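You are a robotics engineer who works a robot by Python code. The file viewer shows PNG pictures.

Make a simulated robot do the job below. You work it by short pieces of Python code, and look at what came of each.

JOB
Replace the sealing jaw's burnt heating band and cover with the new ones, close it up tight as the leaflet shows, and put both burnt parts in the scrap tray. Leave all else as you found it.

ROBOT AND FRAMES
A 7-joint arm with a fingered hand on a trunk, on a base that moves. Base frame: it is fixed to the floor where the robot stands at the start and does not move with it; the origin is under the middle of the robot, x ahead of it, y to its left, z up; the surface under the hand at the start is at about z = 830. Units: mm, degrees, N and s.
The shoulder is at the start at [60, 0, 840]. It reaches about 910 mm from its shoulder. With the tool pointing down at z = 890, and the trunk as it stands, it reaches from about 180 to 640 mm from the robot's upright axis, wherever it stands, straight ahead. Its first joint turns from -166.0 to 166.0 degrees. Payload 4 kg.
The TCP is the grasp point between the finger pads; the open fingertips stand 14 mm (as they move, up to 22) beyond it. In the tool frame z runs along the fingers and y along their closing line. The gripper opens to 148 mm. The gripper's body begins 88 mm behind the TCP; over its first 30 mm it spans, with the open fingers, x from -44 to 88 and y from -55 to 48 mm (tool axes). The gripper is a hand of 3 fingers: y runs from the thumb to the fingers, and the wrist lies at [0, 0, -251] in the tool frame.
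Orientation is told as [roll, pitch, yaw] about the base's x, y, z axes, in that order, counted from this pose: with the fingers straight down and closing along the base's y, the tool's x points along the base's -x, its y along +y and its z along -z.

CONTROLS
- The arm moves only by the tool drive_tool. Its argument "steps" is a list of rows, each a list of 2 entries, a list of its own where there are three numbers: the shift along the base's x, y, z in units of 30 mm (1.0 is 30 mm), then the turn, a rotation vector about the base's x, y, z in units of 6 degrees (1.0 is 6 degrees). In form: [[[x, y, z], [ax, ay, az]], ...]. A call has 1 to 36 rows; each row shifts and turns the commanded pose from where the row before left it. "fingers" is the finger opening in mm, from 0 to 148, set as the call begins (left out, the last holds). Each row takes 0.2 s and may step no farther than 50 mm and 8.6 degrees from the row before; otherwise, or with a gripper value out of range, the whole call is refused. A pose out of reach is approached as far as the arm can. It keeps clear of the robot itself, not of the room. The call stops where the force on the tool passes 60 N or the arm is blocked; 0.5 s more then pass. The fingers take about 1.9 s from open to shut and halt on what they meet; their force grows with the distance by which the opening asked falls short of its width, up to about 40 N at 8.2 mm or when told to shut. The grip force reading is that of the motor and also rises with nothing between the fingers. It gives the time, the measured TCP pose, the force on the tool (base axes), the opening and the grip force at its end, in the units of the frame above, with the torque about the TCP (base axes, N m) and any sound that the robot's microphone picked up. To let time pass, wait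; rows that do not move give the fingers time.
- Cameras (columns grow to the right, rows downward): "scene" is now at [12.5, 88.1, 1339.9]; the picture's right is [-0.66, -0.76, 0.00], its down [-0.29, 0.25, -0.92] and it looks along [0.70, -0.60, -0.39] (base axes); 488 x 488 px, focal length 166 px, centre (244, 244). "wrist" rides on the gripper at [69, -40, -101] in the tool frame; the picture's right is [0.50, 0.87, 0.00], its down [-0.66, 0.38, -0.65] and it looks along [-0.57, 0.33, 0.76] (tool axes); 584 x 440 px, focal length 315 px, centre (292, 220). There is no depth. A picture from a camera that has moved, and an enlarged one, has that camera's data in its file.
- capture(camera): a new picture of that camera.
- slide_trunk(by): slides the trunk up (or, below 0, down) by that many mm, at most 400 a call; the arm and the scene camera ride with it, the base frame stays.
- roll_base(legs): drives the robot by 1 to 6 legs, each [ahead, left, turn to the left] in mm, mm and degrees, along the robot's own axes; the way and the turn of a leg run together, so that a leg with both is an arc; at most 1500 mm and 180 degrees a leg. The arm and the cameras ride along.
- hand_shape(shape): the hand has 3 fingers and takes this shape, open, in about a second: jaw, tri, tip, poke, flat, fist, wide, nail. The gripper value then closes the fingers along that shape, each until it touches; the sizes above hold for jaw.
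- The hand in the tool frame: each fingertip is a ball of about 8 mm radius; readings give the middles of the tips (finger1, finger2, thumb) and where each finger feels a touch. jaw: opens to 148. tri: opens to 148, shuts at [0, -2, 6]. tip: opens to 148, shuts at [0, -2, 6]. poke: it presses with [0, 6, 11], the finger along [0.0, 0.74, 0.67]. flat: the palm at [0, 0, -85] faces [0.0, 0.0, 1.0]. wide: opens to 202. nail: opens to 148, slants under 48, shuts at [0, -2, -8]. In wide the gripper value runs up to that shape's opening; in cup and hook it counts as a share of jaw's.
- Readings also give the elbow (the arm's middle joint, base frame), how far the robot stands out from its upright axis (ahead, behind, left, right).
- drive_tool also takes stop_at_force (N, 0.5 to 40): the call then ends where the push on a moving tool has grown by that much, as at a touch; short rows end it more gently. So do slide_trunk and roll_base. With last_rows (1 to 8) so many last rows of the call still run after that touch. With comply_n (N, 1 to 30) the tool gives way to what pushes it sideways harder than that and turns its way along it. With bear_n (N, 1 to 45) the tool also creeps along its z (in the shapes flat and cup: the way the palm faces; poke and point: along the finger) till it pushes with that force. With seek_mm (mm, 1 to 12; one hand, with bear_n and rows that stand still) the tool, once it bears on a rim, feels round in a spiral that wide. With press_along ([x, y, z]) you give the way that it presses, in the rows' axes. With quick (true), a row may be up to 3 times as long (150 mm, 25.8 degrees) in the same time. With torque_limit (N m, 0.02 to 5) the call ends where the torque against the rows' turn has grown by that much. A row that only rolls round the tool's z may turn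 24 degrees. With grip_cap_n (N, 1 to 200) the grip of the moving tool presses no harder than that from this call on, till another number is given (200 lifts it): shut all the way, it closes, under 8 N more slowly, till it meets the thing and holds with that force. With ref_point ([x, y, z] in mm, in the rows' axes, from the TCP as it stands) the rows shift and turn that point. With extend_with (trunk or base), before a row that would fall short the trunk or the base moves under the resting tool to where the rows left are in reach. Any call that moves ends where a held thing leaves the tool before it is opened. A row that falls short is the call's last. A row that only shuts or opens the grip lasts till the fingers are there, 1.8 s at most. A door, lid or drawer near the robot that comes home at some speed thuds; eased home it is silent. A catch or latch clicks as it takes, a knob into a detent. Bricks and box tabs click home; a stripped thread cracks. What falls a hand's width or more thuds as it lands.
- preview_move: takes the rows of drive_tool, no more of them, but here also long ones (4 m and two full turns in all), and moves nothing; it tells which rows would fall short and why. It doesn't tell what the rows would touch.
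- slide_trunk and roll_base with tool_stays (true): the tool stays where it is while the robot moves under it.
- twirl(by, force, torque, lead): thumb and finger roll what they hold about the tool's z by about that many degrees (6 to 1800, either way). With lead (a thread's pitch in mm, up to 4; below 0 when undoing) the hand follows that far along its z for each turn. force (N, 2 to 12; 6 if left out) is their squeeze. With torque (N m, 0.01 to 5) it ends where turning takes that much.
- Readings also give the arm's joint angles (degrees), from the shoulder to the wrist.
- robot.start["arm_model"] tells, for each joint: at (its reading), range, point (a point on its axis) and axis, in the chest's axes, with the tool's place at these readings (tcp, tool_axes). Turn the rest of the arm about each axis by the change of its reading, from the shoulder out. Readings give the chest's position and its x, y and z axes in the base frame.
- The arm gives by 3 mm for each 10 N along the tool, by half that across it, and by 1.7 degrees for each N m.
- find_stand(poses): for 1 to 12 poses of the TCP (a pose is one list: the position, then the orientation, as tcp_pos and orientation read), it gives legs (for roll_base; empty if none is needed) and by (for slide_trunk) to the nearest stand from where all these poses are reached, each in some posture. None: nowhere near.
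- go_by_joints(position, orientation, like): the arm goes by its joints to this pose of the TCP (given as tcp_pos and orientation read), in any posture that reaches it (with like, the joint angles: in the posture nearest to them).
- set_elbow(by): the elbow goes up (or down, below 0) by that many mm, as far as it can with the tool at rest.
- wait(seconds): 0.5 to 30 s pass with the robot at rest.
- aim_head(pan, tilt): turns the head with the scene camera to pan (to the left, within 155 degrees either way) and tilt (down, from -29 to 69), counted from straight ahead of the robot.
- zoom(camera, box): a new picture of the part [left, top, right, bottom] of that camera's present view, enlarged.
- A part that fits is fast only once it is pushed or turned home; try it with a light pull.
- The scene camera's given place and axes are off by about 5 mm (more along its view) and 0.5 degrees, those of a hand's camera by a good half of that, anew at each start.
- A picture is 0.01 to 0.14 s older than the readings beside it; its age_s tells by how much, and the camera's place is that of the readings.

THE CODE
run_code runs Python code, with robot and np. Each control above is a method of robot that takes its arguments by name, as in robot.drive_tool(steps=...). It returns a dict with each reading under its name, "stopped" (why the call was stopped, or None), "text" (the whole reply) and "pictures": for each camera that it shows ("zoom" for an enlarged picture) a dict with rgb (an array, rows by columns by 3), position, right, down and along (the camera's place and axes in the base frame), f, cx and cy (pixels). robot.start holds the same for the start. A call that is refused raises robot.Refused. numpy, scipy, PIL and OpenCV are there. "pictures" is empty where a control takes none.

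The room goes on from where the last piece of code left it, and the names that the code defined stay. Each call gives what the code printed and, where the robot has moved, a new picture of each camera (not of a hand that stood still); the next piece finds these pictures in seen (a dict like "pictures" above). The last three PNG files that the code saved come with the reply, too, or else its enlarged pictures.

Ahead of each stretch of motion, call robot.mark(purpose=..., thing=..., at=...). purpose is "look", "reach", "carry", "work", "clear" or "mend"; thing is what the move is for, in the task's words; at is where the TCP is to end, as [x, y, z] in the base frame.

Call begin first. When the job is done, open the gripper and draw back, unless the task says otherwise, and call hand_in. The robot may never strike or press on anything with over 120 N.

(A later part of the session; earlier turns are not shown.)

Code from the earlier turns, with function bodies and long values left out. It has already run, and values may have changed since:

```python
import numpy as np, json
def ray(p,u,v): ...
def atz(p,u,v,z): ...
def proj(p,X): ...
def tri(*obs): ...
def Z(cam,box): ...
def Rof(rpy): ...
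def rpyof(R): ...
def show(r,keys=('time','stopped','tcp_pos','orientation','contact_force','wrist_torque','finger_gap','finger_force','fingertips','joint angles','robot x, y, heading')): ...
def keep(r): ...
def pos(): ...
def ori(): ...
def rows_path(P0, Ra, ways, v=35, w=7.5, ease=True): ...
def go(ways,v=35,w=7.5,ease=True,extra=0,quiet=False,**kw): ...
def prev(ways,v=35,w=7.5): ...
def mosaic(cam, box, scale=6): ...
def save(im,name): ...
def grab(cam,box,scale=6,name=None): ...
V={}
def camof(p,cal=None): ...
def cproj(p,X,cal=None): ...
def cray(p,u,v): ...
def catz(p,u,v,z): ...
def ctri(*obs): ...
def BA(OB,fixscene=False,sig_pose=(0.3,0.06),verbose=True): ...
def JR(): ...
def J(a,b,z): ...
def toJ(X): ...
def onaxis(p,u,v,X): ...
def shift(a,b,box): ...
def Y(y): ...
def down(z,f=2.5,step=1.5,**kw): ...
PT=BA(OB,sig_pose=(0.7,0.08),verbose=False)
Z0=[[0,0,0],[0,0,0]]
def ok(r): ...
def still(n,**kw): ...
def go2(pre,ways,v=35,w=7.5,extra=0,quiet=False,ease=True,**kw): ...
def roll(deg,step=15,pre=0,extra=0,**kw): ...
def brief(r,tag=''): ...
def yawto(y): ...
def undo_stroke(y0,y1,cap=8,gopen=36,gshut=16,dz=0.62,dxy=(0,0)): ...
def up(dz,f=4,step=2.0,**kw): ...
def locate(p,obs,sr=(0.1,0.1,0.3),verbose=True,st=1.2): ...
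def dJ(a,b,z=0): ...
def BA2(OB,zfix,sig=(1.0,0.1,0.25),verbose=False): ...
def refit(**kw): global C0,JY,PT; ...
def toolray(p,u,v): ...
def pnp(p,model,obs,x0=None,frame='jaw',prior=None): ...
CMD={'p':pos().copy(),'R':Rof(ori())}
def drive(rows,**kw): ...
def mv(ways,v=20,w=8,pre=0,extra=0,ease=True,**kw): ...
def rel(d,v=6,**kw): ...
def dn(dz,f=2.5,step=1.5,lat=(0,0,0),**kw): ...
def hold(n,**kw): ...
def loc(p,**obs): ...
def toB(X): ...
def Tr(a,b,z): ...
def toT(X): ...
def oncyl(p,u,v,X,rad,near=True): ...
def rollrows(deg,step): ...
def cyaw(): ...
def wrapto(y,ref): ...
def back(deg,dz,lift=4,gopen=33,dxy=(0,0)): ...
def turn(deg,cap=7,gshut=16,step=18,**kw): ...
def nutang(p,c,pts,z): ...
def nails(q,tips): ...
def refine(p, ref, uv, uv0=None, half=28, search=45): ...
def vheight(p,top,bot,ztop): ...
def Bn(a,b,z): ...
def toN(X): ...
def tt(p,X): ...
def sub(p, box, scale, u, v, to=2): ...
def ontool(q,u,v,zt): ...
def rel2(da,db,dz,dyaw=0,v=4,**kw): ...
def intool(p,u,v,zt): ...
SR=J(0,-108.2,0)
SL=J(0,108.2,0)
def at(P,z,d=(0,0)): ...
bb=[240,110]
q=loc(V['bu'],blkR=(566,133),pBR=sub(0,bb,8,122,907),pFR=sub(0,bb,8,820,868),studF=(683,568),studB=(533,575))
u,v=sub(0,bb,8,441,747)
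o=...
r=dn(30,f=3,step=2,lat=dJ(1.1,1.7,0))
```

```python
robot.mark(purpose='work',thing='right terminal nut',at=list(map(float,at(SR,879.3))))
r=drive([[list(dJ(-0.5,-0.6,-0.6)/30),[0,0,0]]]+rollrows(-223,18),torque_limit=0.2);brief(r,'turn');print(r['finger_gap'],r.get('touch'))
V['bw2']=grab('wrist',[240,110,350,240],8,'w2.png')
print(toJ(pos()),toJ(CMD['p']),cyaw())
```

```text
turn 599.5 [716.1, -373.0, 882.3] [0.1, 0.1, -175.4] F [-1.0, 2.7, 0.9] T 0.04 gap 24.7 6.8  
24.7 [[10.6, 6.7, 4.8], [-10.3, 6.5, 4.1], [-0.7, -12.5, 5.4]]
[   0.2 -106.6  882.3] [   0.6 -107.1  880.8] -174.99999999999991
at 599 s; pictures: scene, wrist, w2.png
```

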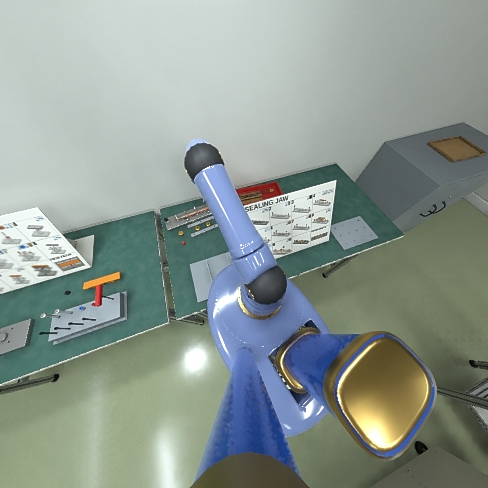

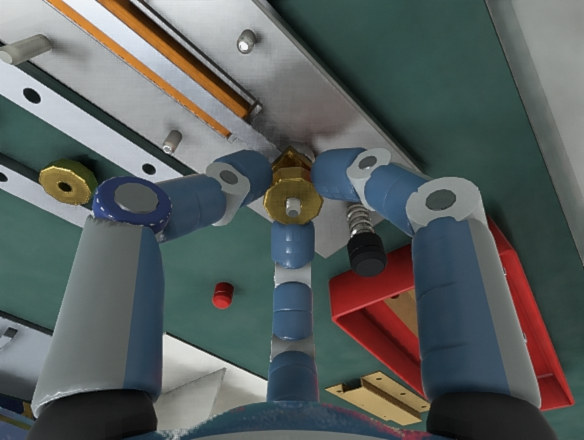

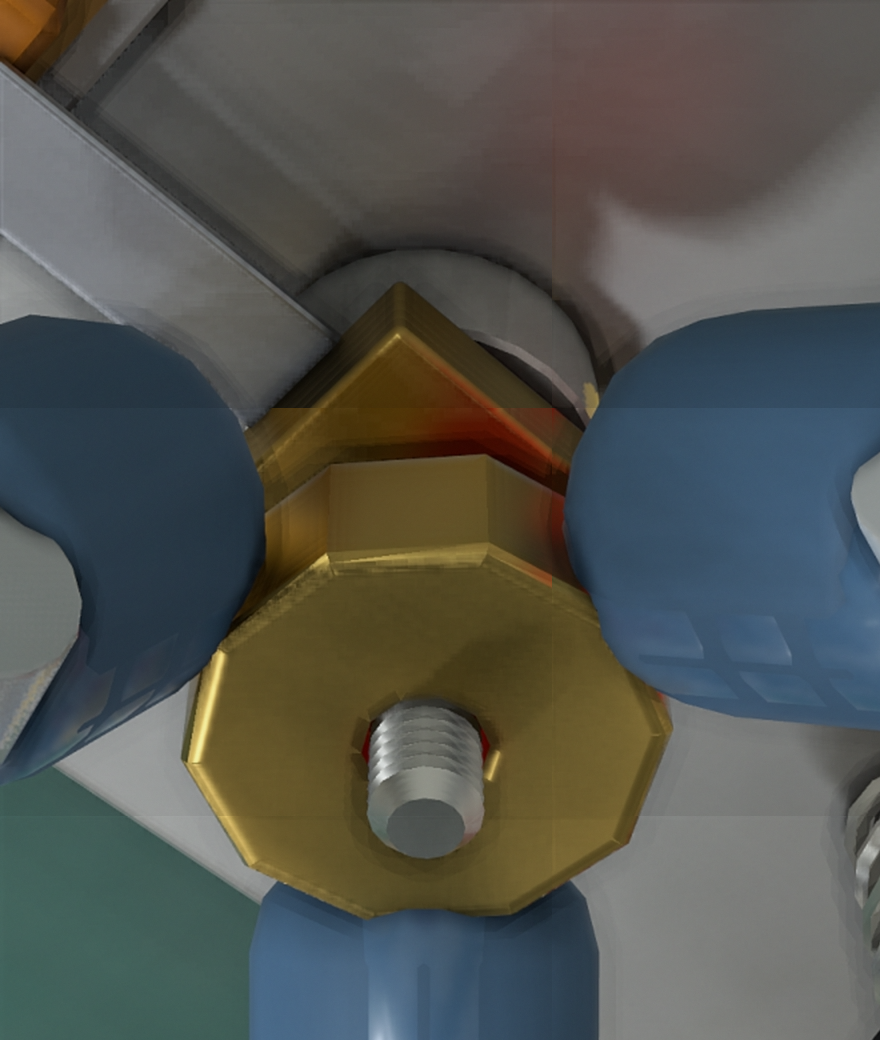

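```python
def strokes(n,span,y0,zs,lift=4,tl=0.15,gopen=33,cap=7):
    for i in range(n):
        back((y0-cyaw())%360,zs[i]-CMD['p'][2],lift=lift,gopen=gopen)
        r=turn(-span,cap=cap,torque_limit=tl)
        if r['stopped']: return r
    return r
r=strokes(4,223,48,[881.0,880.5,880.0,879.5])
V['bx2']=grab('wrist',[240,110,350,240],8,'w2.png')
print(toJ(pos()),toJ(CMD['p']),cyaw())
```

```text
back 603.6 [715.0, -375.1, 883.3] [-0.1, 0.2, 48.1] F [-1.0, 0.3, 0.4] T -0.02 gap 32.8 0.2  
turn 608.2 [717.4, -374.7, 880.5] [-0.2, 0.0, -174.9] F [0.4, 2.4, 0.0] T 0.0 gap 24.0 6.8  
back 612.4 [716.0, -375.4, 881.0] [0.1, 0.2, 48.1] F [-1.0, -0.2, 0.5] T 0.01 gap 33.7 0.0  
turn 616.8 [715.6, -374.6, 879.9] [-0.2, 0.0, -175.4] F [3.2, 1.9, -0.2] T 0.0 gap 23.4 7.3  
back 621.1 [715.8, -375.1, 880.3] [-0.2, 0.2, 48.1] F [0.4, -0.4, 1.0] T -0.02 gap 34.0 0.1  
turn 625.7 [716.5, -374.8, 881.1] [-0.2, -0.3, -175.0] F [-0.2, 1.0, -0.7] T 0.0 gap 23.2 4.8  
back 630.2 [715.8, -374.3, 880.4] [0.0, 0.0, 48.3] F [0.7, 0.2, 0.6] T 0.02 gap 33.3 0.1  
turn 634.6 [716.4, -374.6, 881.7] [-0.1, 0.1, -175.3] F [2.8, 1.3, -1.0] T 0.05 gap 23.0 7.0  
[   0.7 -108.1  881.7] [   0.6 -107.1  879.5] -174.99999999999994
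at 635 s; pictures: scene, wrist, w2.png
```

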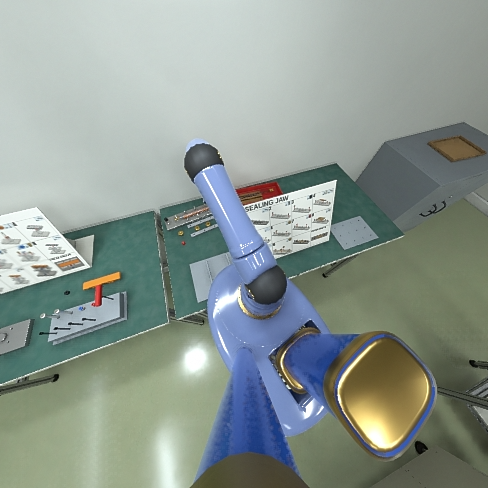

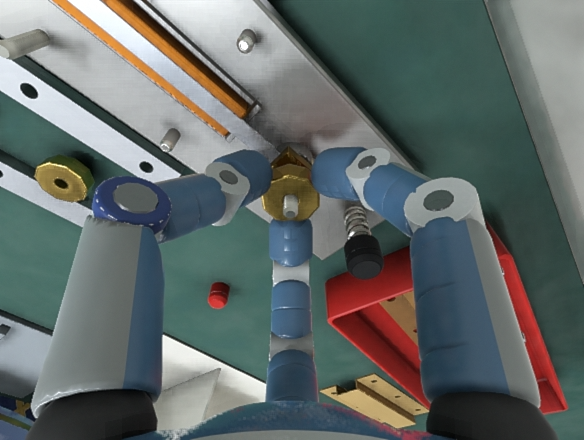

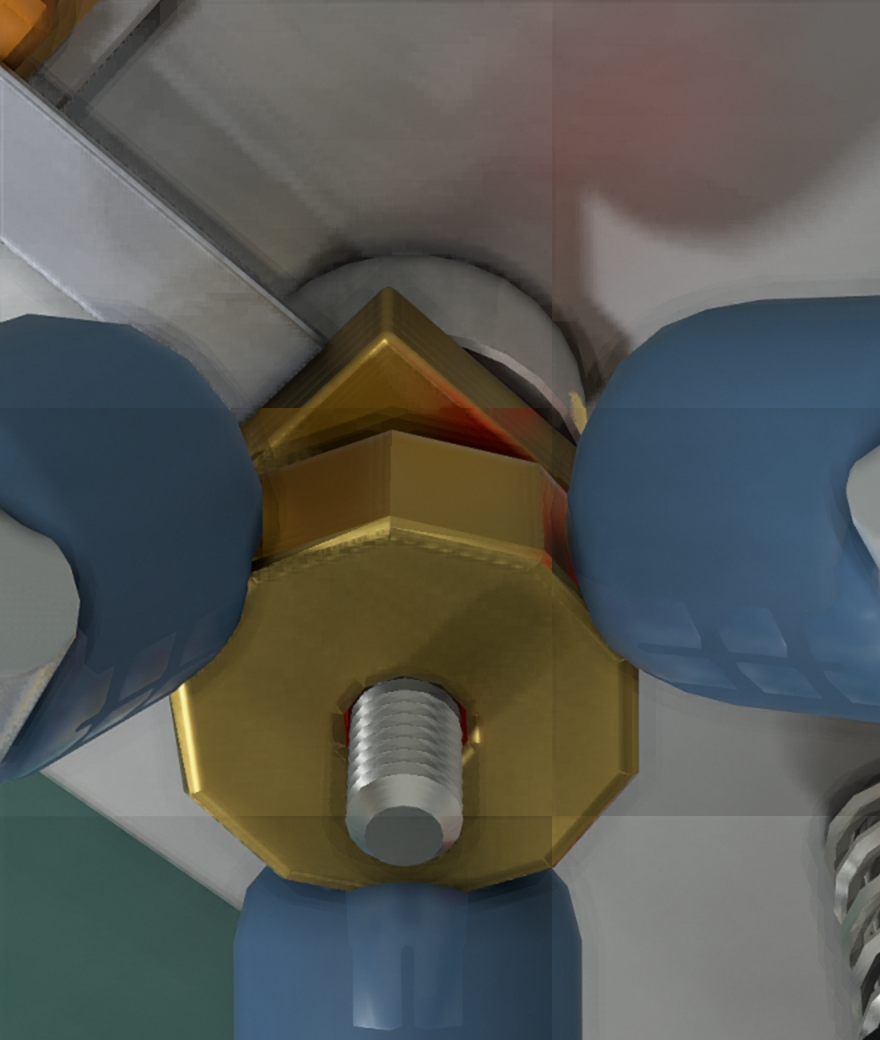

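```python
r=strokes(1,223,48,[879.0])
if not r['stopped']:
    back((48-cyaw())%360,878.8-CMD['p'][2])
    r=turn(-223,cap=10,step=12,torque_limit=0.15)
show(r)
V['by2']=grab('wrist',[240,110,350,240],8,'w2.png')
print(toJ(pos()),toJ(CMD['p']),cyaw())
```

```text
back 638.7 [716.2, -374.4, 881.9] [-0.1, 0.3, 48.2] F [-0.5, -0.3, -0.1] T 0.01 gap 32.8 0.1  
turn 643.1 [716.2, -374.7, 879.8] [-0.1, 0.0, -175.0] F [-0.4, -0.3, -0.1] T 0.03 gap 22.8 4.5  
back 647.3 [716.6, -374.2, 880.2] [-0.1, -0.3, 48.2] F [-0.2, -0.7, -0.5] T 0.01 gap 33.6 0.1  
turn 652.3 [715.4, -374.7, 880.3] [0.0, -0.5, -125.2] F [0.4, 2.5, -0.2] T 0.03 gap 23.5 9.8 stopped in row 20: the torque grew by the amount asked; the commanded pose is now the measured one 
time: 652.3
tcp_pos: [715.4, -374.7, 880.3]
orientation: [0.0, -0.5, -125.2]
contact_force: [0.4, 2.5, -0.2]
wrist_torque: [-0.18, 0.0, 0.03]
finger_gap: 23.5
finger_force: 9.8
fingertips: [[14.8, 8.2, 5.7], [-17.6, 5.3, 4.7], [0.1, -18.1, 5.0]]
touch: [[10.8, 6.1, 5.0], [-11.0, 3.8, 5.0], [0.5, -11.9, 5.0]]
joint angles: [7.0, 53.4, -7.3, 76.4, 7.1, 50.9, 19.4]
joints allow a turn about the tool's z of: [180.0, -230.0]
robot x, y, heading: [102.9, -263.3, 0.1]
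stopped in row 20: the torque grew by the amount asked; the commanded pose is now the measured one
[  -0.2 -108.4  880.3] [  -0.2 -108.4  880.3] -125.2
at 652 s; pictures: scene, wrist, w2.png
```

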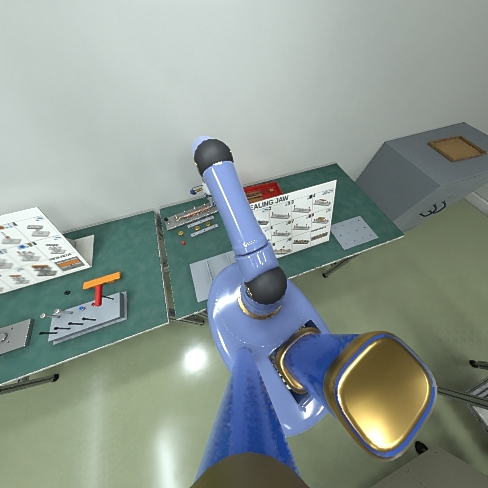

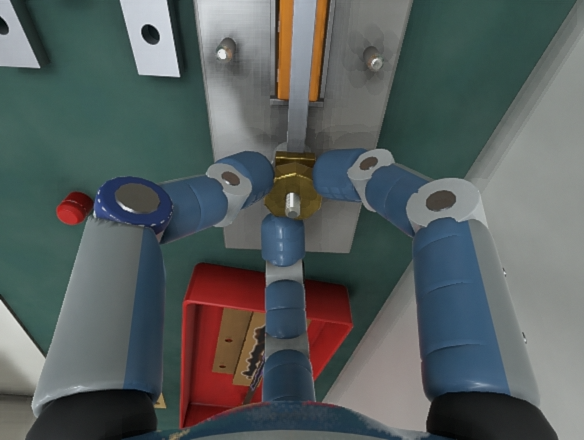

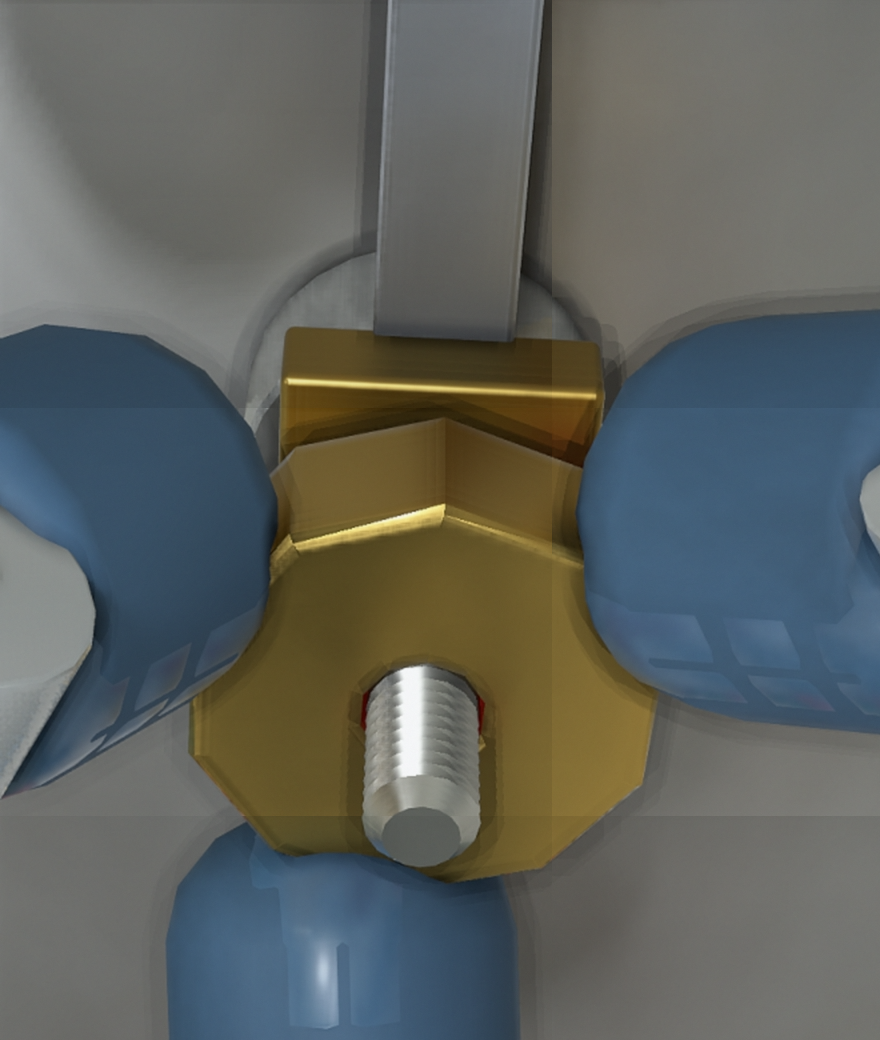

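```python
def nutang(p,u,v,P,z=876.7):
    X=catz(p,u,v,z);d=X-P;return np.degrees(np.arctan2(d[1],d[0]))
p=V['by2'];c=catz(p,422,706,876.7)
print('corner angle',[nutang(p,u,v,c)%36 for u,v in [(444,512),(192,752),(645,785),(545,866)]])
r=drive([Z0]*2+rollrows(-36,4),fingers=14,grip_cap_n=18,torque_limit=0.3);show(r)
V['bz2']=grab('wrist',[240,110,350,240],8,'w2.png')
```

```text
corner angle [np.float64(7.683552981831426), np.float64(9.27613868317772), np.float64(7.111180491455773), np.float64(8.366929405496876)]
time: 655.6
tcp_pos: [714.6, -373.0, 879.5]
orientation: [-0.4, -0.3, -160.9]
contact_force: [-5.3, 3.3, 1.0]
wrist_torque: [0.0, -0.03, 0.17]
finger_gap: 23.2
finger_force: 18.3
fingertips: [[17.1, 7.1, 5.0], [-13.1, 8.1, 5.6], [-0.4, -15.9, 4.4]]
touch: [[12.3, 4.8, 5.2], [-8.5, 7.6, 3.8], [1.1, -11.9, 4.0]]
joint angles: [2.6, 54.1, -15.0, 76.6, 15.6, 51.7, 49.5]
joints allow a turn about the tool's z of: [140.0, -260.0]
robot x, y, heading: [102.9, -263.3, 0.1]
at 656 s; pictures: scene, wrist, w2.png
```

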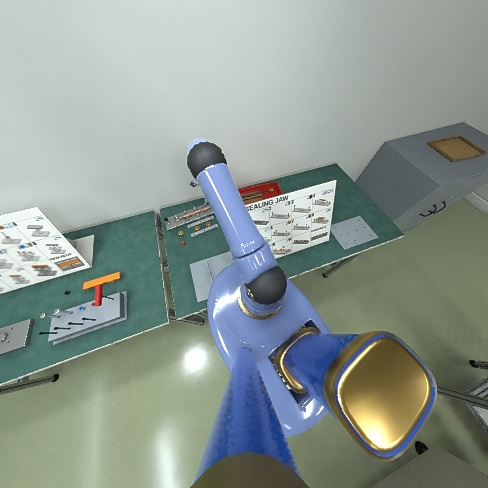

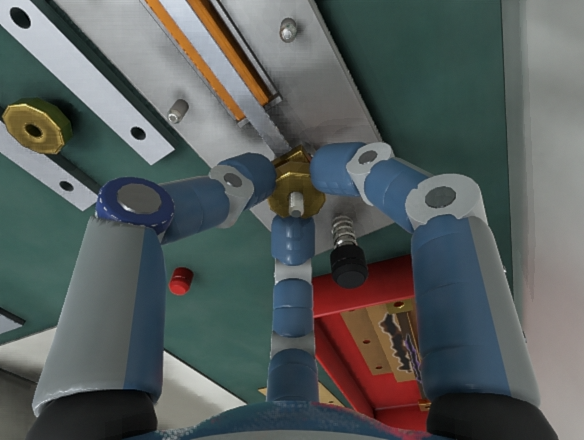

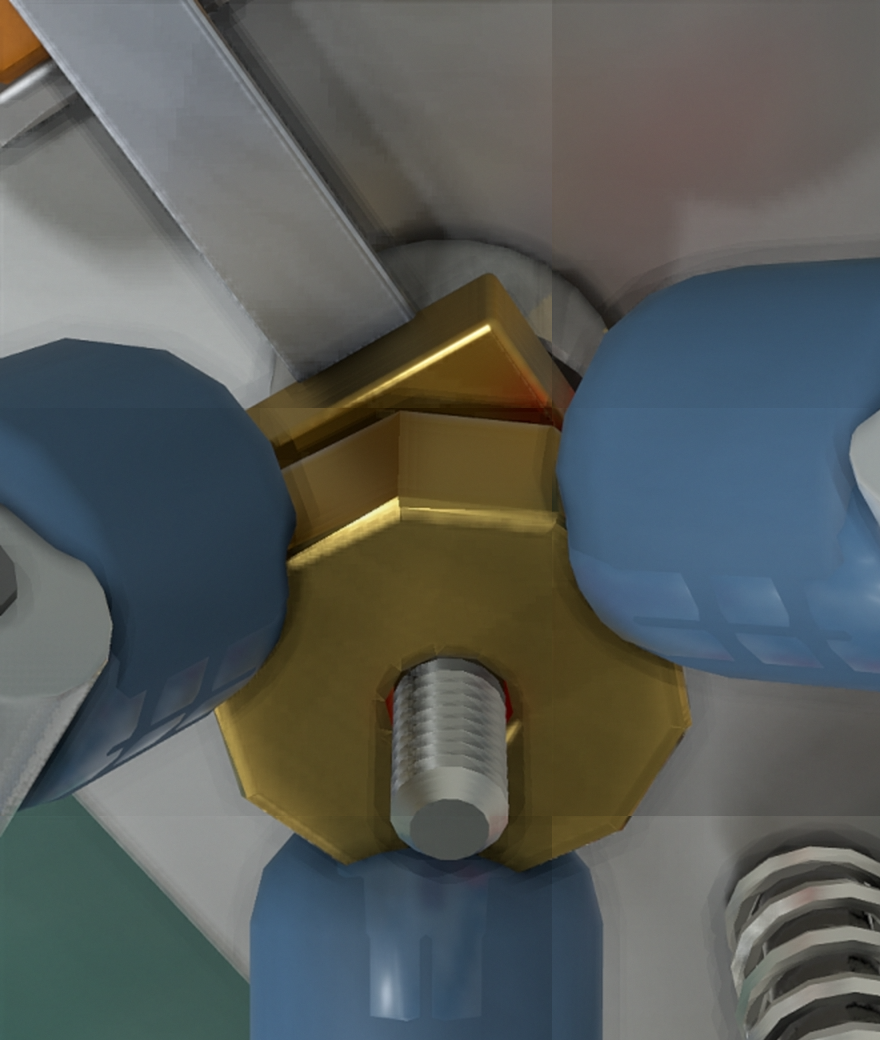

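```python
p=V['bz2'];c=catz(p,450,698,876.7)
print('corner angle',[nutang(p,u,v,c)%36 for u,v in [(400,505),(560,518),(691,722),(625,830),(243,797)]])
# compare the nut's height with the original seated state
for k in ['au','au2','ao','ap','ar']:
    print(k,V[k]['tcp'],V[k]['ori'],V[k]['rgb'].shape)
for k,top,ctr in [('bv2',(441,812),(441,737)),('bw2',(426,828),(427,745)),('bx2',(403,836),(405,722)),('by2',(421,836),(422,706)),('bz2',(449,829),(450,698))]:
    p=V[k];T=catz(p,*top,887.5);o,d=cray(p,*ctr);t=((T-o)[:2]@d[:2])/(d[:2]@d[:2]);print(k,(o+t*d)[2])
```

```text
corner angle [np.float64(25.18794702675779), np.float64(23.39954248155915), np.float64(24.351506175005923), np.float64(24.15939567773539), np.float64(26.306789273291685)]
au [ 716.9 -374.6  907. ] [   0.1   -0.2 -175.1] (1200, 1400, 3)
au2 [ 716.9 -374.6  907. ] [   0.1   -0.2 -175.1] (700, 1500, 3)
ao [ 715.9 -373.9  919.5] [  0.3   0.2 -98.4] (1500, 1600, 3)
ap [ 716.8 -376.2  890.4] [  0.4   0.2 -98.3] (700, 750, 3)
ar [ 716.7 -375.8  913.4] [  0.4   0.2 -98.2] (800, 750, 3)
bv2 881.3389549776238
bw2 880.7027028043144
bx2 878.079420467011
by2 876.7900930545079
bz2 876.7082465489892
at 656 s; pictures: none, as the robot has not moved
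```

```python
r=drive([Z0]+rollrows(-14,3),fingers=13,grip_cap_n=24,torque_limit=0.13);show(r)
V['ca2']=grab('wrist',[240,110,350,240],8,'w2.png')
```

```text
time: 657.5
tcp_pos: [714.8, -372.5, 879.4]
orientation: [-0.2, -0.3, -174.9]
contact_force: [-3.7, 3.6, 0.3]
wrist_torque: [0.05, 0.02, 0.3]
finger_gap: 23.3
finger_force: 24.3
fingertips: [[17.1, 7.1, 5.0], [-14.1, 8.3, 3.2], [0.3, -15.7, 4.0]]
touch: [[13.0, 5.4, 4.8], [-9.9, 5.8, 3.8], [2.3, -12.4, 3.7]]
joint angles: [0.6, 54.5, -18.1, 76.6, 18.8, 52.1, 61.7]
joints allow a turn about the tool's z of: [130.0, -280.0]
robot x, y, heading: [102.9, -263.3, 0.1]
at 658 s; pictures: scene, wrist, w2.png
```

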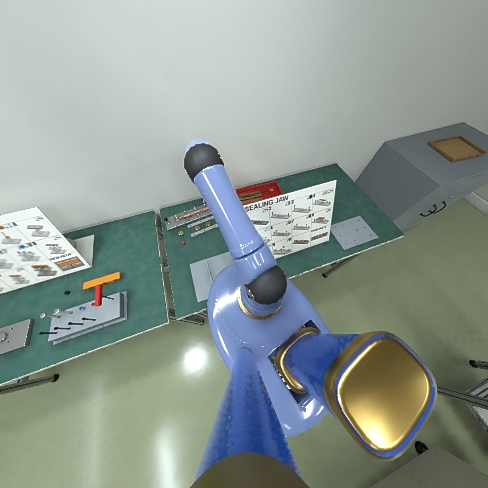

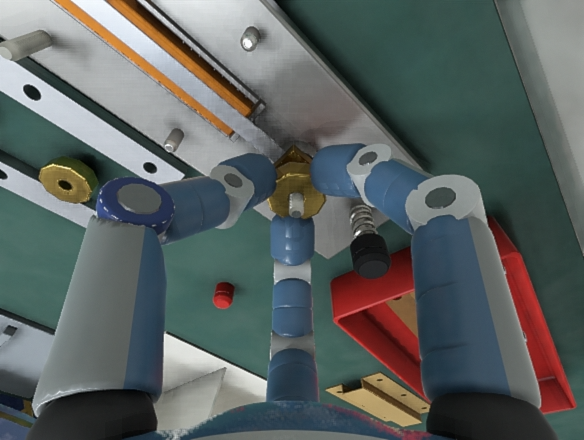

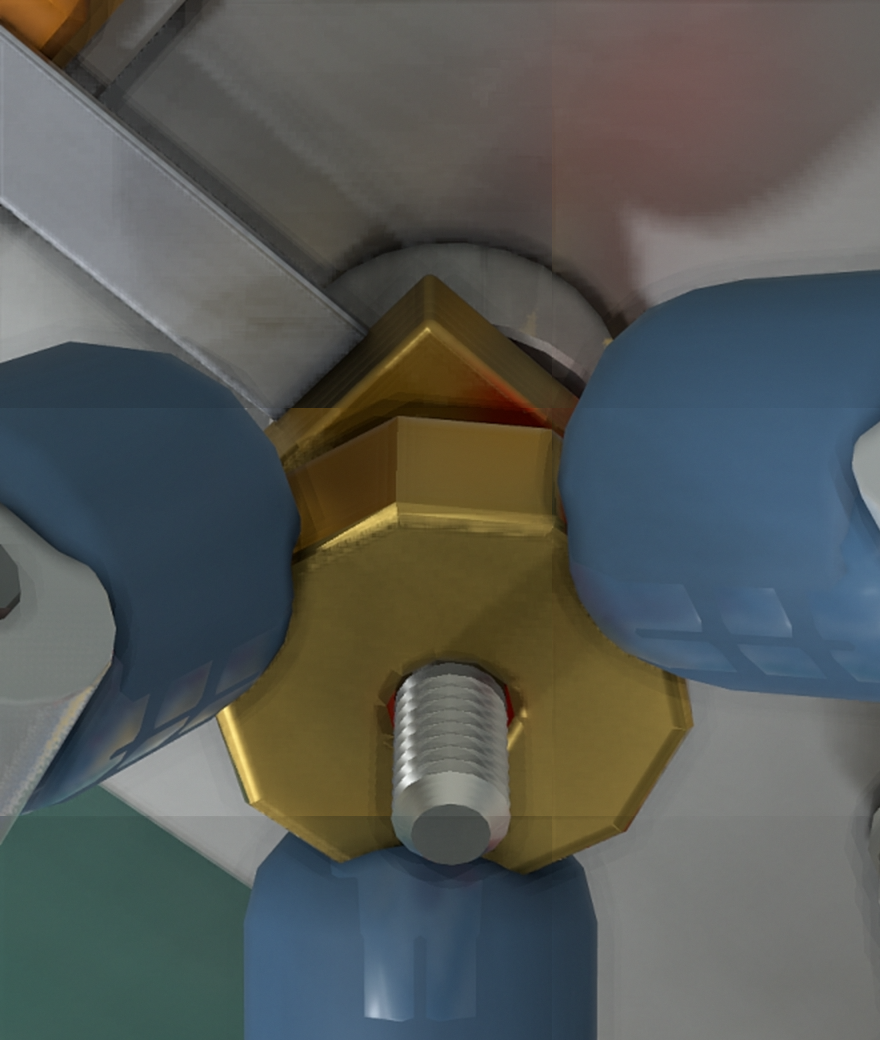

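```python
robot.mark(purpose='clear',thing='right terminal nut',at=list(map(float,at(SR,906))))
r=ok(mv([(at(SR,906),None)],v=10,pre=2,fingers=34,grip_cap_n=7))
robot.mark(purpose='reach',thing='left terminal nut',at=[661.6,-138.0,846.8])
r=ok(mv([([690,-290,906],Y(-145)),([664,-160,895],Y(-92)),([661.6,-138.0,875],Y(-80)),([661.6,-138.0,846.8],Y(-80))],v=20,fingers=42));
r=hold(4,fingers=16,grip_cap_n=7)
V['cb']=grab('wrist',[190,110,400,280],5,'w.png')
```

```text
660.9 [715.6, -374.6, 905.4] [-0.2, -0.3, -175.0] F [0.5, -0.5, -0.6] T 0.05 gap 33.4 0.0  
 664.5 [663.0, -137.6, 845.9] [-0.2, 0.3, -80.1] F [-0.2, -0.3, -0.3] T 0.0 gap 42.0 0.1  
time: 665.9
tcp_pos: [663.0, -137.6, 846.1]
orientation: [-0.2, 0.3, -80.1]
contact_force: [-0.3, -0.1, -0.2]
mean force: [-0.01, -0.05, -0.07]
wrist_torque: [0.0, 0.03, -0.01]
finger_gap: 23.5
finger_force: 4.8
fingertips: [[16.4, 8.9, 5.0], [-16.5, 9.6, 5.7], [0.0, -17.4, 5.0]]
touch: [[10.8, 5.0, 4.7], [-11.9, 4.2, 6.7], [0.4, -11.7, 5.5]]
joint angles: [-11.5, 50.1, 3.4, 90.8, -3.7, 39.5, 6.5]
joints allow a turn about the tool's z of: [210.0, -220.0]
robot x, y, heading: [102.9, -263.3, 0.1]
at 666 s; pictures: scene, wrist, w.png
```

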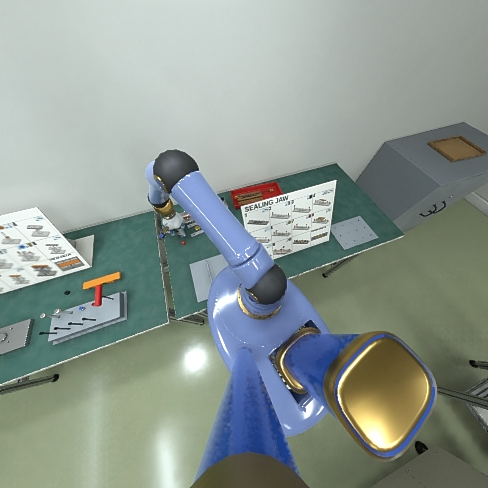

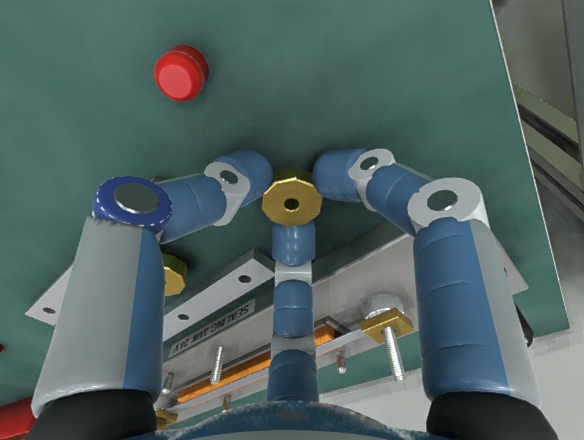

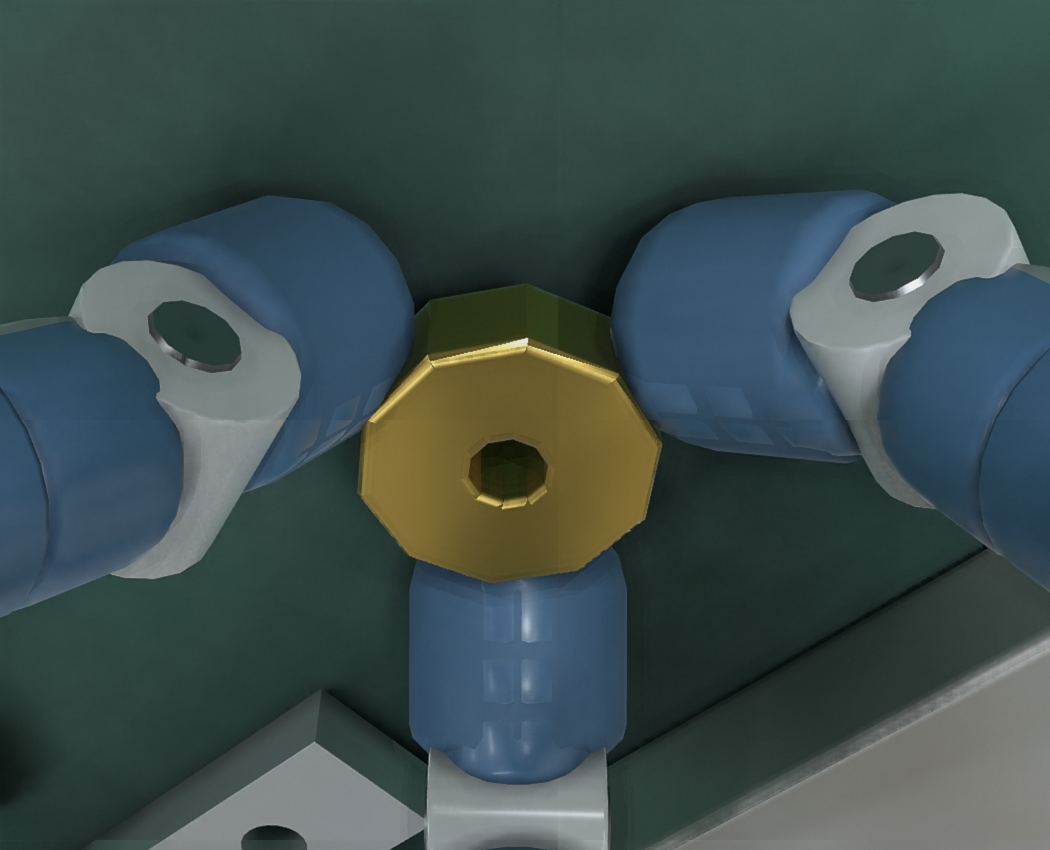

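```python
robot.mark(purpose='carry',thing='left terminal nut',at=list(map(float,at(SL,881.5))))
r=ok(mv([(CMD['p']+[0,0,25],Y(-74)),([693,-146,908],Y(-40)),(at(SL,912),Y(-4)),(at(SL,909),Y(0))],v=14,fingers=15,grip_cap_n=7));show(r)
V['cc']=grab('wrist',[0,0,584,440],2,'w.png')
V['cc2']=grab('wrist',[240,110,350,240],8,'w2.png')
V['scc']=grab('scene',[163,203,187,228],40,'s.png')
```

```text
669.2 [748.2, -159.5, 908.5] [-0.2, 0.6, -0.2] F [-0.7, -0.4, -1.0] T 0.01 gap 23.5 4.8  
time: 669.2
tcp_pos: [748.2, -159.5, 908.5]
orientation: [-0.2, 0.6, -0.2]
contact_force: [-0.7, -0.4, -1.0]
wrist_torque: [-0.02, 0.0, 0.01]
finger_gap: 23.5
finger_force: 4.8
fingertips: [[16.4, 8.9, 5.0], [-15.8, 9.9, 4.8], [0.3, -19.3, 5.7]]
touch: [[10.7, 4.2, 5.1], [-11.6, 4.0, 5.8], [-0.5, -13.4, 5.0]]
joint angles: [1.5, 57.5, 22.0, 65.5, -21.2, 61.3, -68.4]
joints allow a turn about the tool's z of: [270.0, -120.0]
robot x, y, heading: [102.9, -263.3, 0.1]
at 669 s; pictures: scene, wrist, w.png, w2.png, s.png
```

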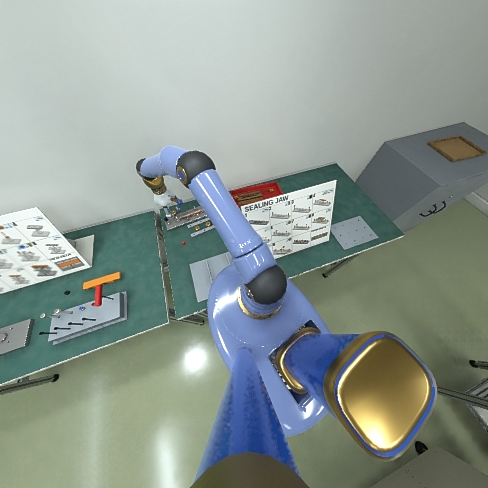

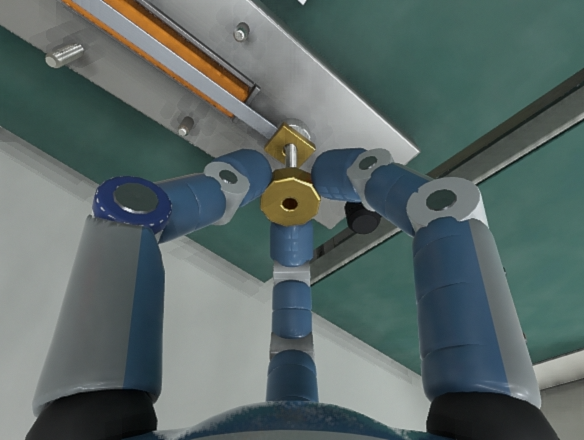

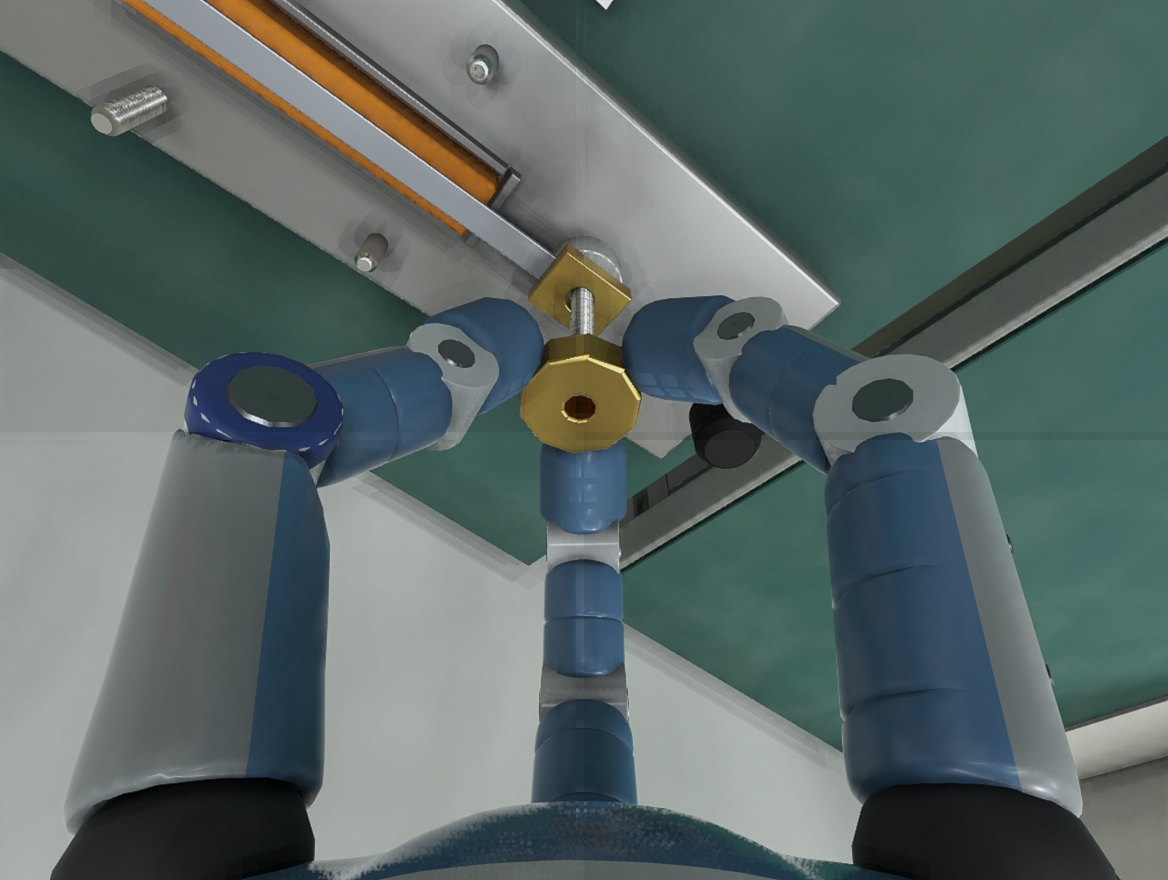

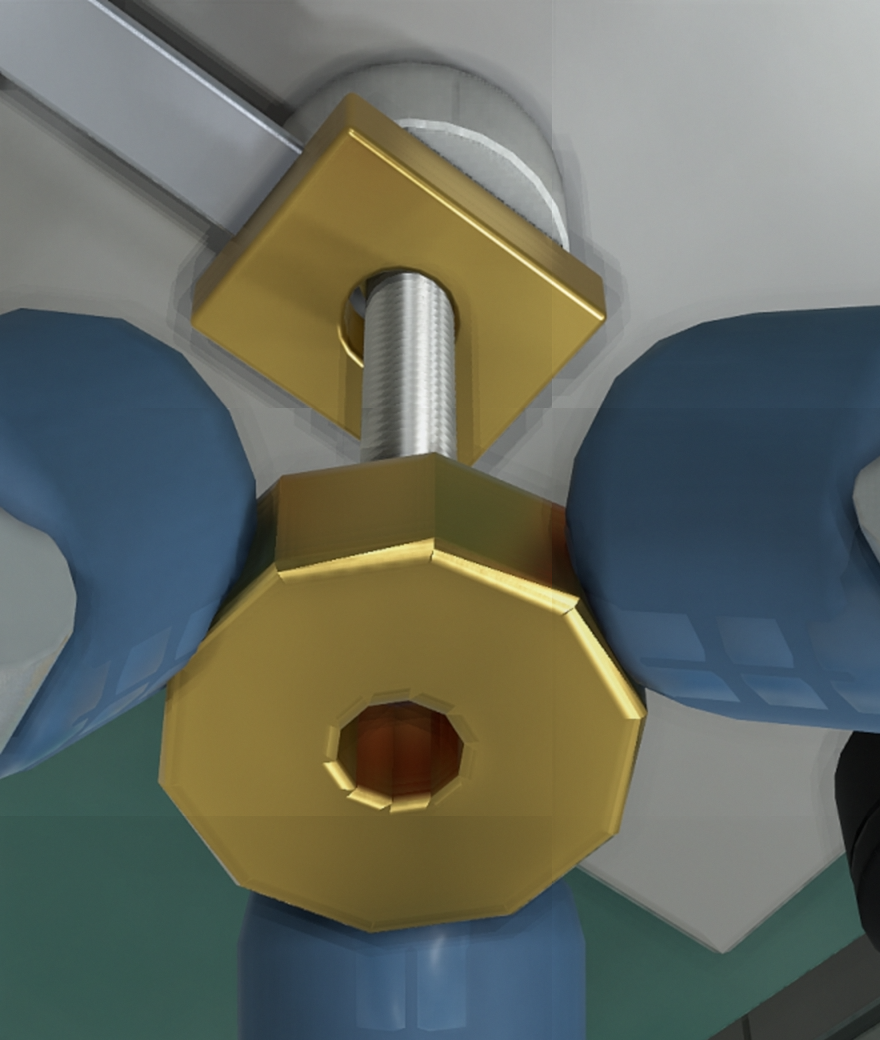

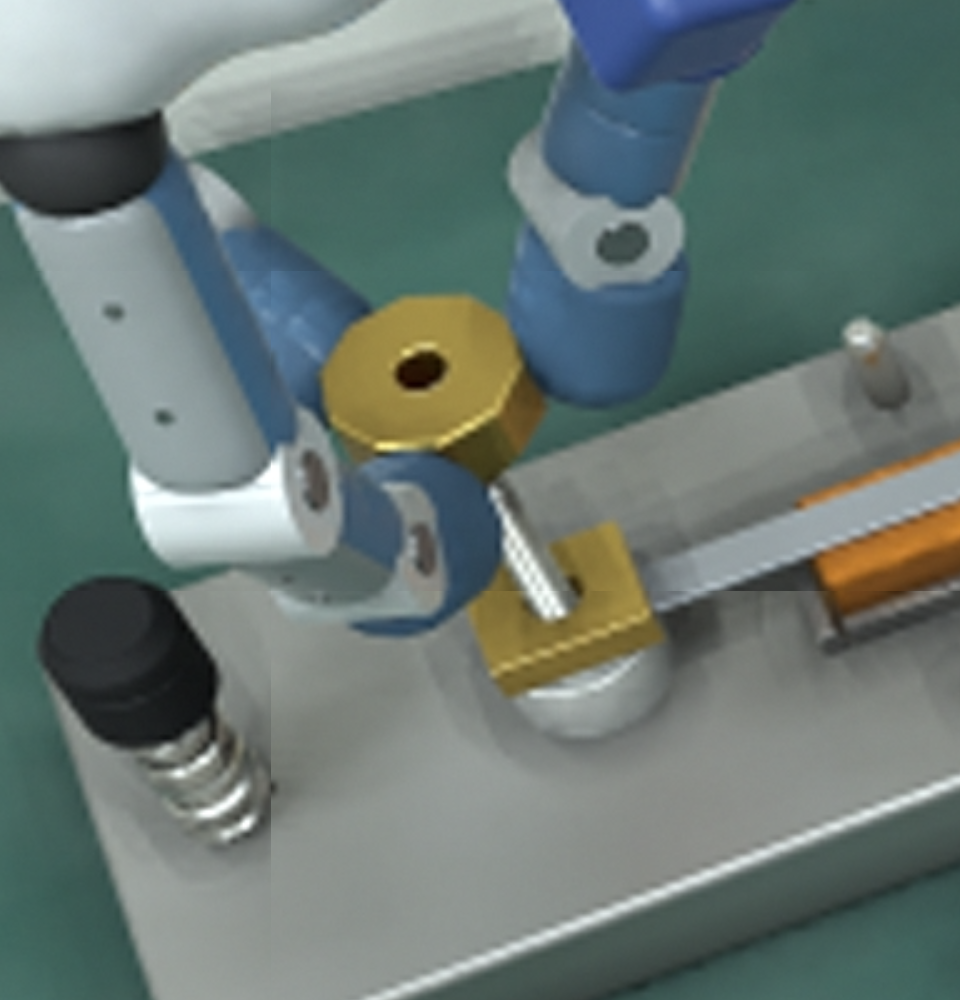

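```python
CT=np.array([70.9,-40.2,-104.3])
def loc2(p,**obs):
    q=locate(p,[(PT[k],)+uv for k,uv in obs.items()],verbose=False)
    o,_=camof(q);q['TCP']=o-q['R']@CT
    print('res',[(cproj(q,PT[k])-uv).round(1).tolist() for k,uv in obs.items()],'tcp(jaw)',toJ(q['TCP']),'rpy',rpyof(q['R']),'true-cmd',JR().T@(q['TCP']-CMD['p']));return q
q=loc2(V['cc'],studB=(101,123),pBL=(365,264),pFL=(480,73),blkL=(729,445))
def camz(p): return camof(p)[0][2]
zt=846.3-(camz(V['cb'])-104.3);print('zt',-zt)
u,v=sub(0,bb,8,399,751)
for z_ in (-0.5,0,0.5,1):
    X=ontool(q,u,v,z_);print('nut top',z_,toJ(X),q['R'].T@(X-q['TCP']))
print('stud proj',cproj(q,J(0,108.2,861)),sub(0,bb,8,410,313))
for z in (907,908,909): print(toJ(catz(V['scc'],421,370,z)))
print(toJ(catz(V['scc'],860,334,859.3)),toJ(catz(V['scc'],102,627,886.3)))
```

```text
res [[1.4, 0.8], [0.1, -0.4], [-1.1, -2.4], [-0.5, 2.7]] tcp(jaw) [ -0.5 108.5 909.3] rpy [-0.2  0.6 -0.2] true-cmd [-0.5  0.3  0.3]
zt -0.2539736031217217
nut top -0.5 [  0.1 107.7 909.8] [-0.5 -0.8 -0.5]
nut top 0 [  0.5 107.9 909.3] [-0.9 -0.7 -0. ]
nut top 0.5 [  0.8 108.2 908.8] [-1.2 -0.5  0.5]
nut top 1 [  1.1 108.4 908.3] [-1.6 -0.3  1. ]
stud proj [582.6 297. ] (582.125, 297.875)
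[  3.7 108.5 907. ]
[  2.7 108.4 908. ]
[  1.7 108.3 909. ]
[ 28.6  58.6 859.3] [  0.9 159.1 886.3]
at 669 s; pictures: none, as the robot has not moved
```

```python
r=dn(31,f=3,step=2,lat=dJ(-0.6,0.2,0))
print(toJ(pos()),toJ(CMD['p']))
V['cd2']=grab('wrist',[240,110,350,240],8,'w2.png')
```

```text
time: 673.3
tcp_pos: [746.7, -159.4, 881.7]
orientation: [-0.2, 0.6, -0.3]
contact_force: [-0.1, 0.0, 0.3]
wrist_torque: [-0.01, 0.0, 0.02]
finger_gap: 23.4
finger_force: 5.5
fingertips: [[16.1, 7.5, 4.3], [-15.8, 9.9, 4.8], [0.0, -17.6, 6.2]]
touch: [[12.4, 3.1, 4.7], [-11.6, 4.6, 6.0], [0.3, -12.7, 6.6]]
joint angles: [1.2, 60.1, 21.3, 65.7, -21.8, 58.6, -68.0]
joints allow a turn about the tool's z of: [280.0, -120.0]
robot x, y, heading: [102.9, -263.3, 0.1]
stopped in row 17: the force on the tool changed by as much as was asked; the commanded pose now lies on the row's line, as far along as the tool got
[ -0.2 109.2 881.7] [ -0.6 108.4 881.7]
at 673 s; pictures: scene, wrist, w2.png
```

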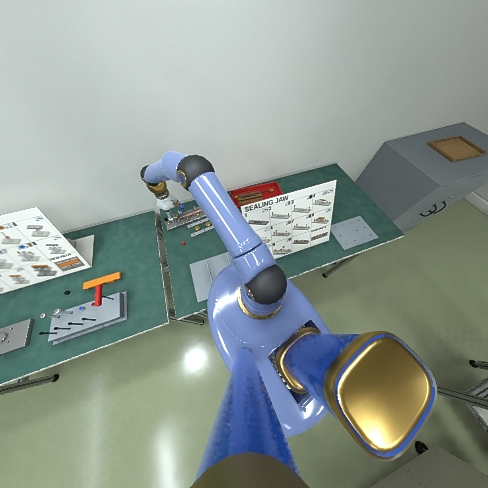

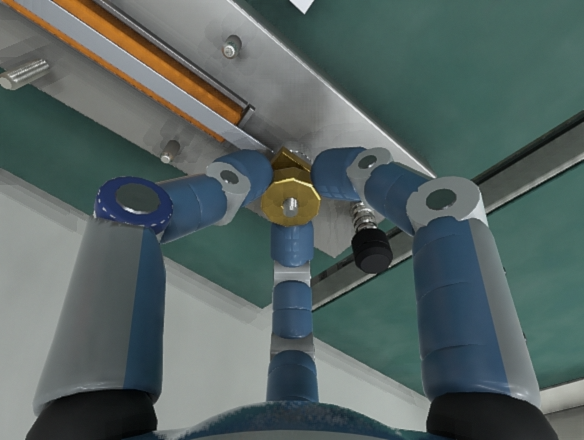

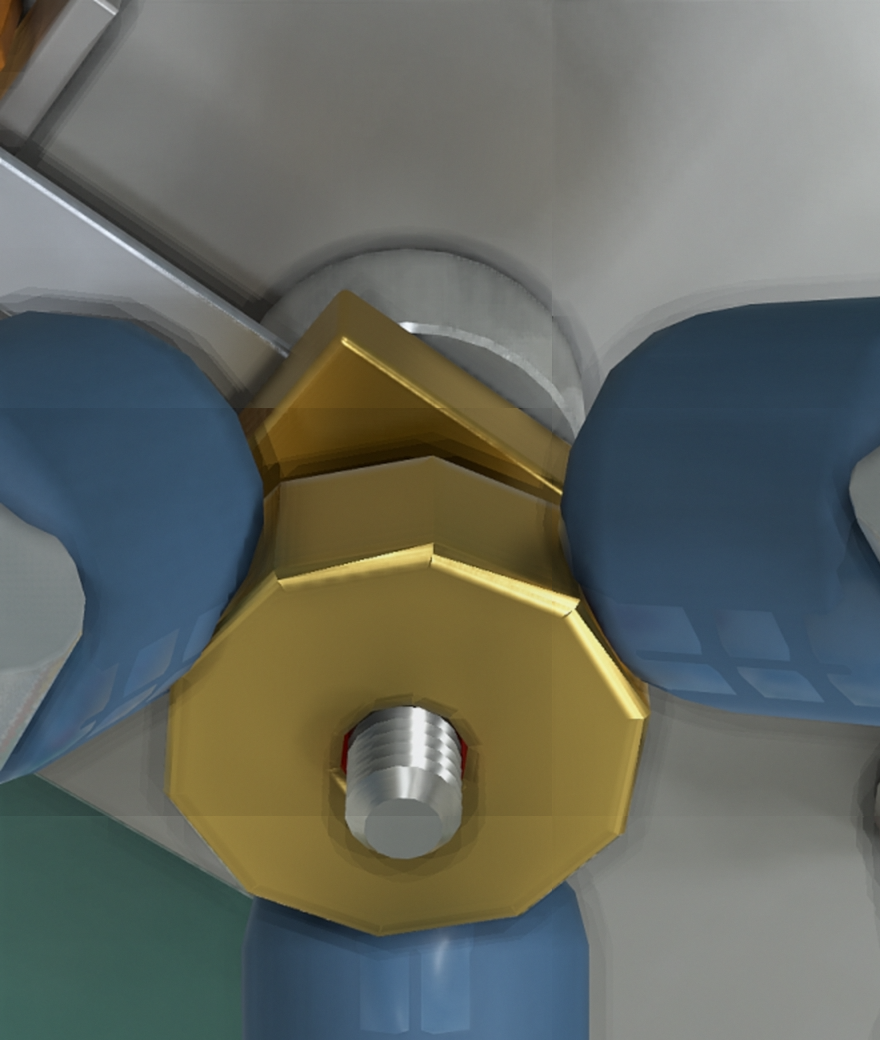

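```python
robot.mark(purpose='work',thing='left terminal nut',at=list(map(float,at(SL,879.3))))
r=drive([[list(dJ(0.2,0,-0.7)/30),[0,0,0]]]+rollrows(-228,18),torque_limit=0.2);brief(r,'turn')
if not r['stopped']: r=strokes(5,228,0,[881.3,880.8,880.3,879.8,879.4])
V['ce2']=grab('wrist',[240,110,350,240],8,'w2.png')
print(toJ(pos()),toJ(CMD['p']),cyaw())
```

```text
turn 676.8 [746.0, -160.0, 881.5] [-0.4, 0.4, 131.8] F [0.8, -1.3, 0.5] T 0.04 gap 22.6 5.0  
back 681.0 [746.3, -160.3, 880.1] [-0.1, 0.3, 0.3] F [-0.1, -0.8, 0.2] T 0.0 gap 33.1 0.0  
turn 685.9 [745.7, -159.3, 878.8] [0.0, 0.2, 131.9] F [1.8, -1.7, -1.4] T 0.04 gap 22.6 6.6  
back 690.2 [747.1, -161.1, 880.2] [-0.1, 0.4, 0.0] F [0.4, 0.0, -0.9] T -0.02 gap 31.8 0.0  
turn 695.1 [746.0, -159.8, 878.9] [-0.4, 0.2, 131.8] F [-0.9, -1.7, -0.6] T 0.05 gap 20.9 5.1  
back 699.4 [745.8, -159.8, 878.1] [0.0, 0.4, -0.1] F [0.9, -0.7, 0.2] T 0.0 gap 32.4 0.1  
turn 702.2 [747.9, -158.1, 878.7] [0.1, 0.9, -70.1] F [0.7, 0.9, 0.0] T -0.18 gap 21.0 7.6 stopped in row 9: the torque grew by the amount asked; the commanded pose is now the measured one 
[  0.8 110.6 878.7] [  0.8 110.6 878.7] -70.1
at 702 s; pictures: scene, wrist, w2.png
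```

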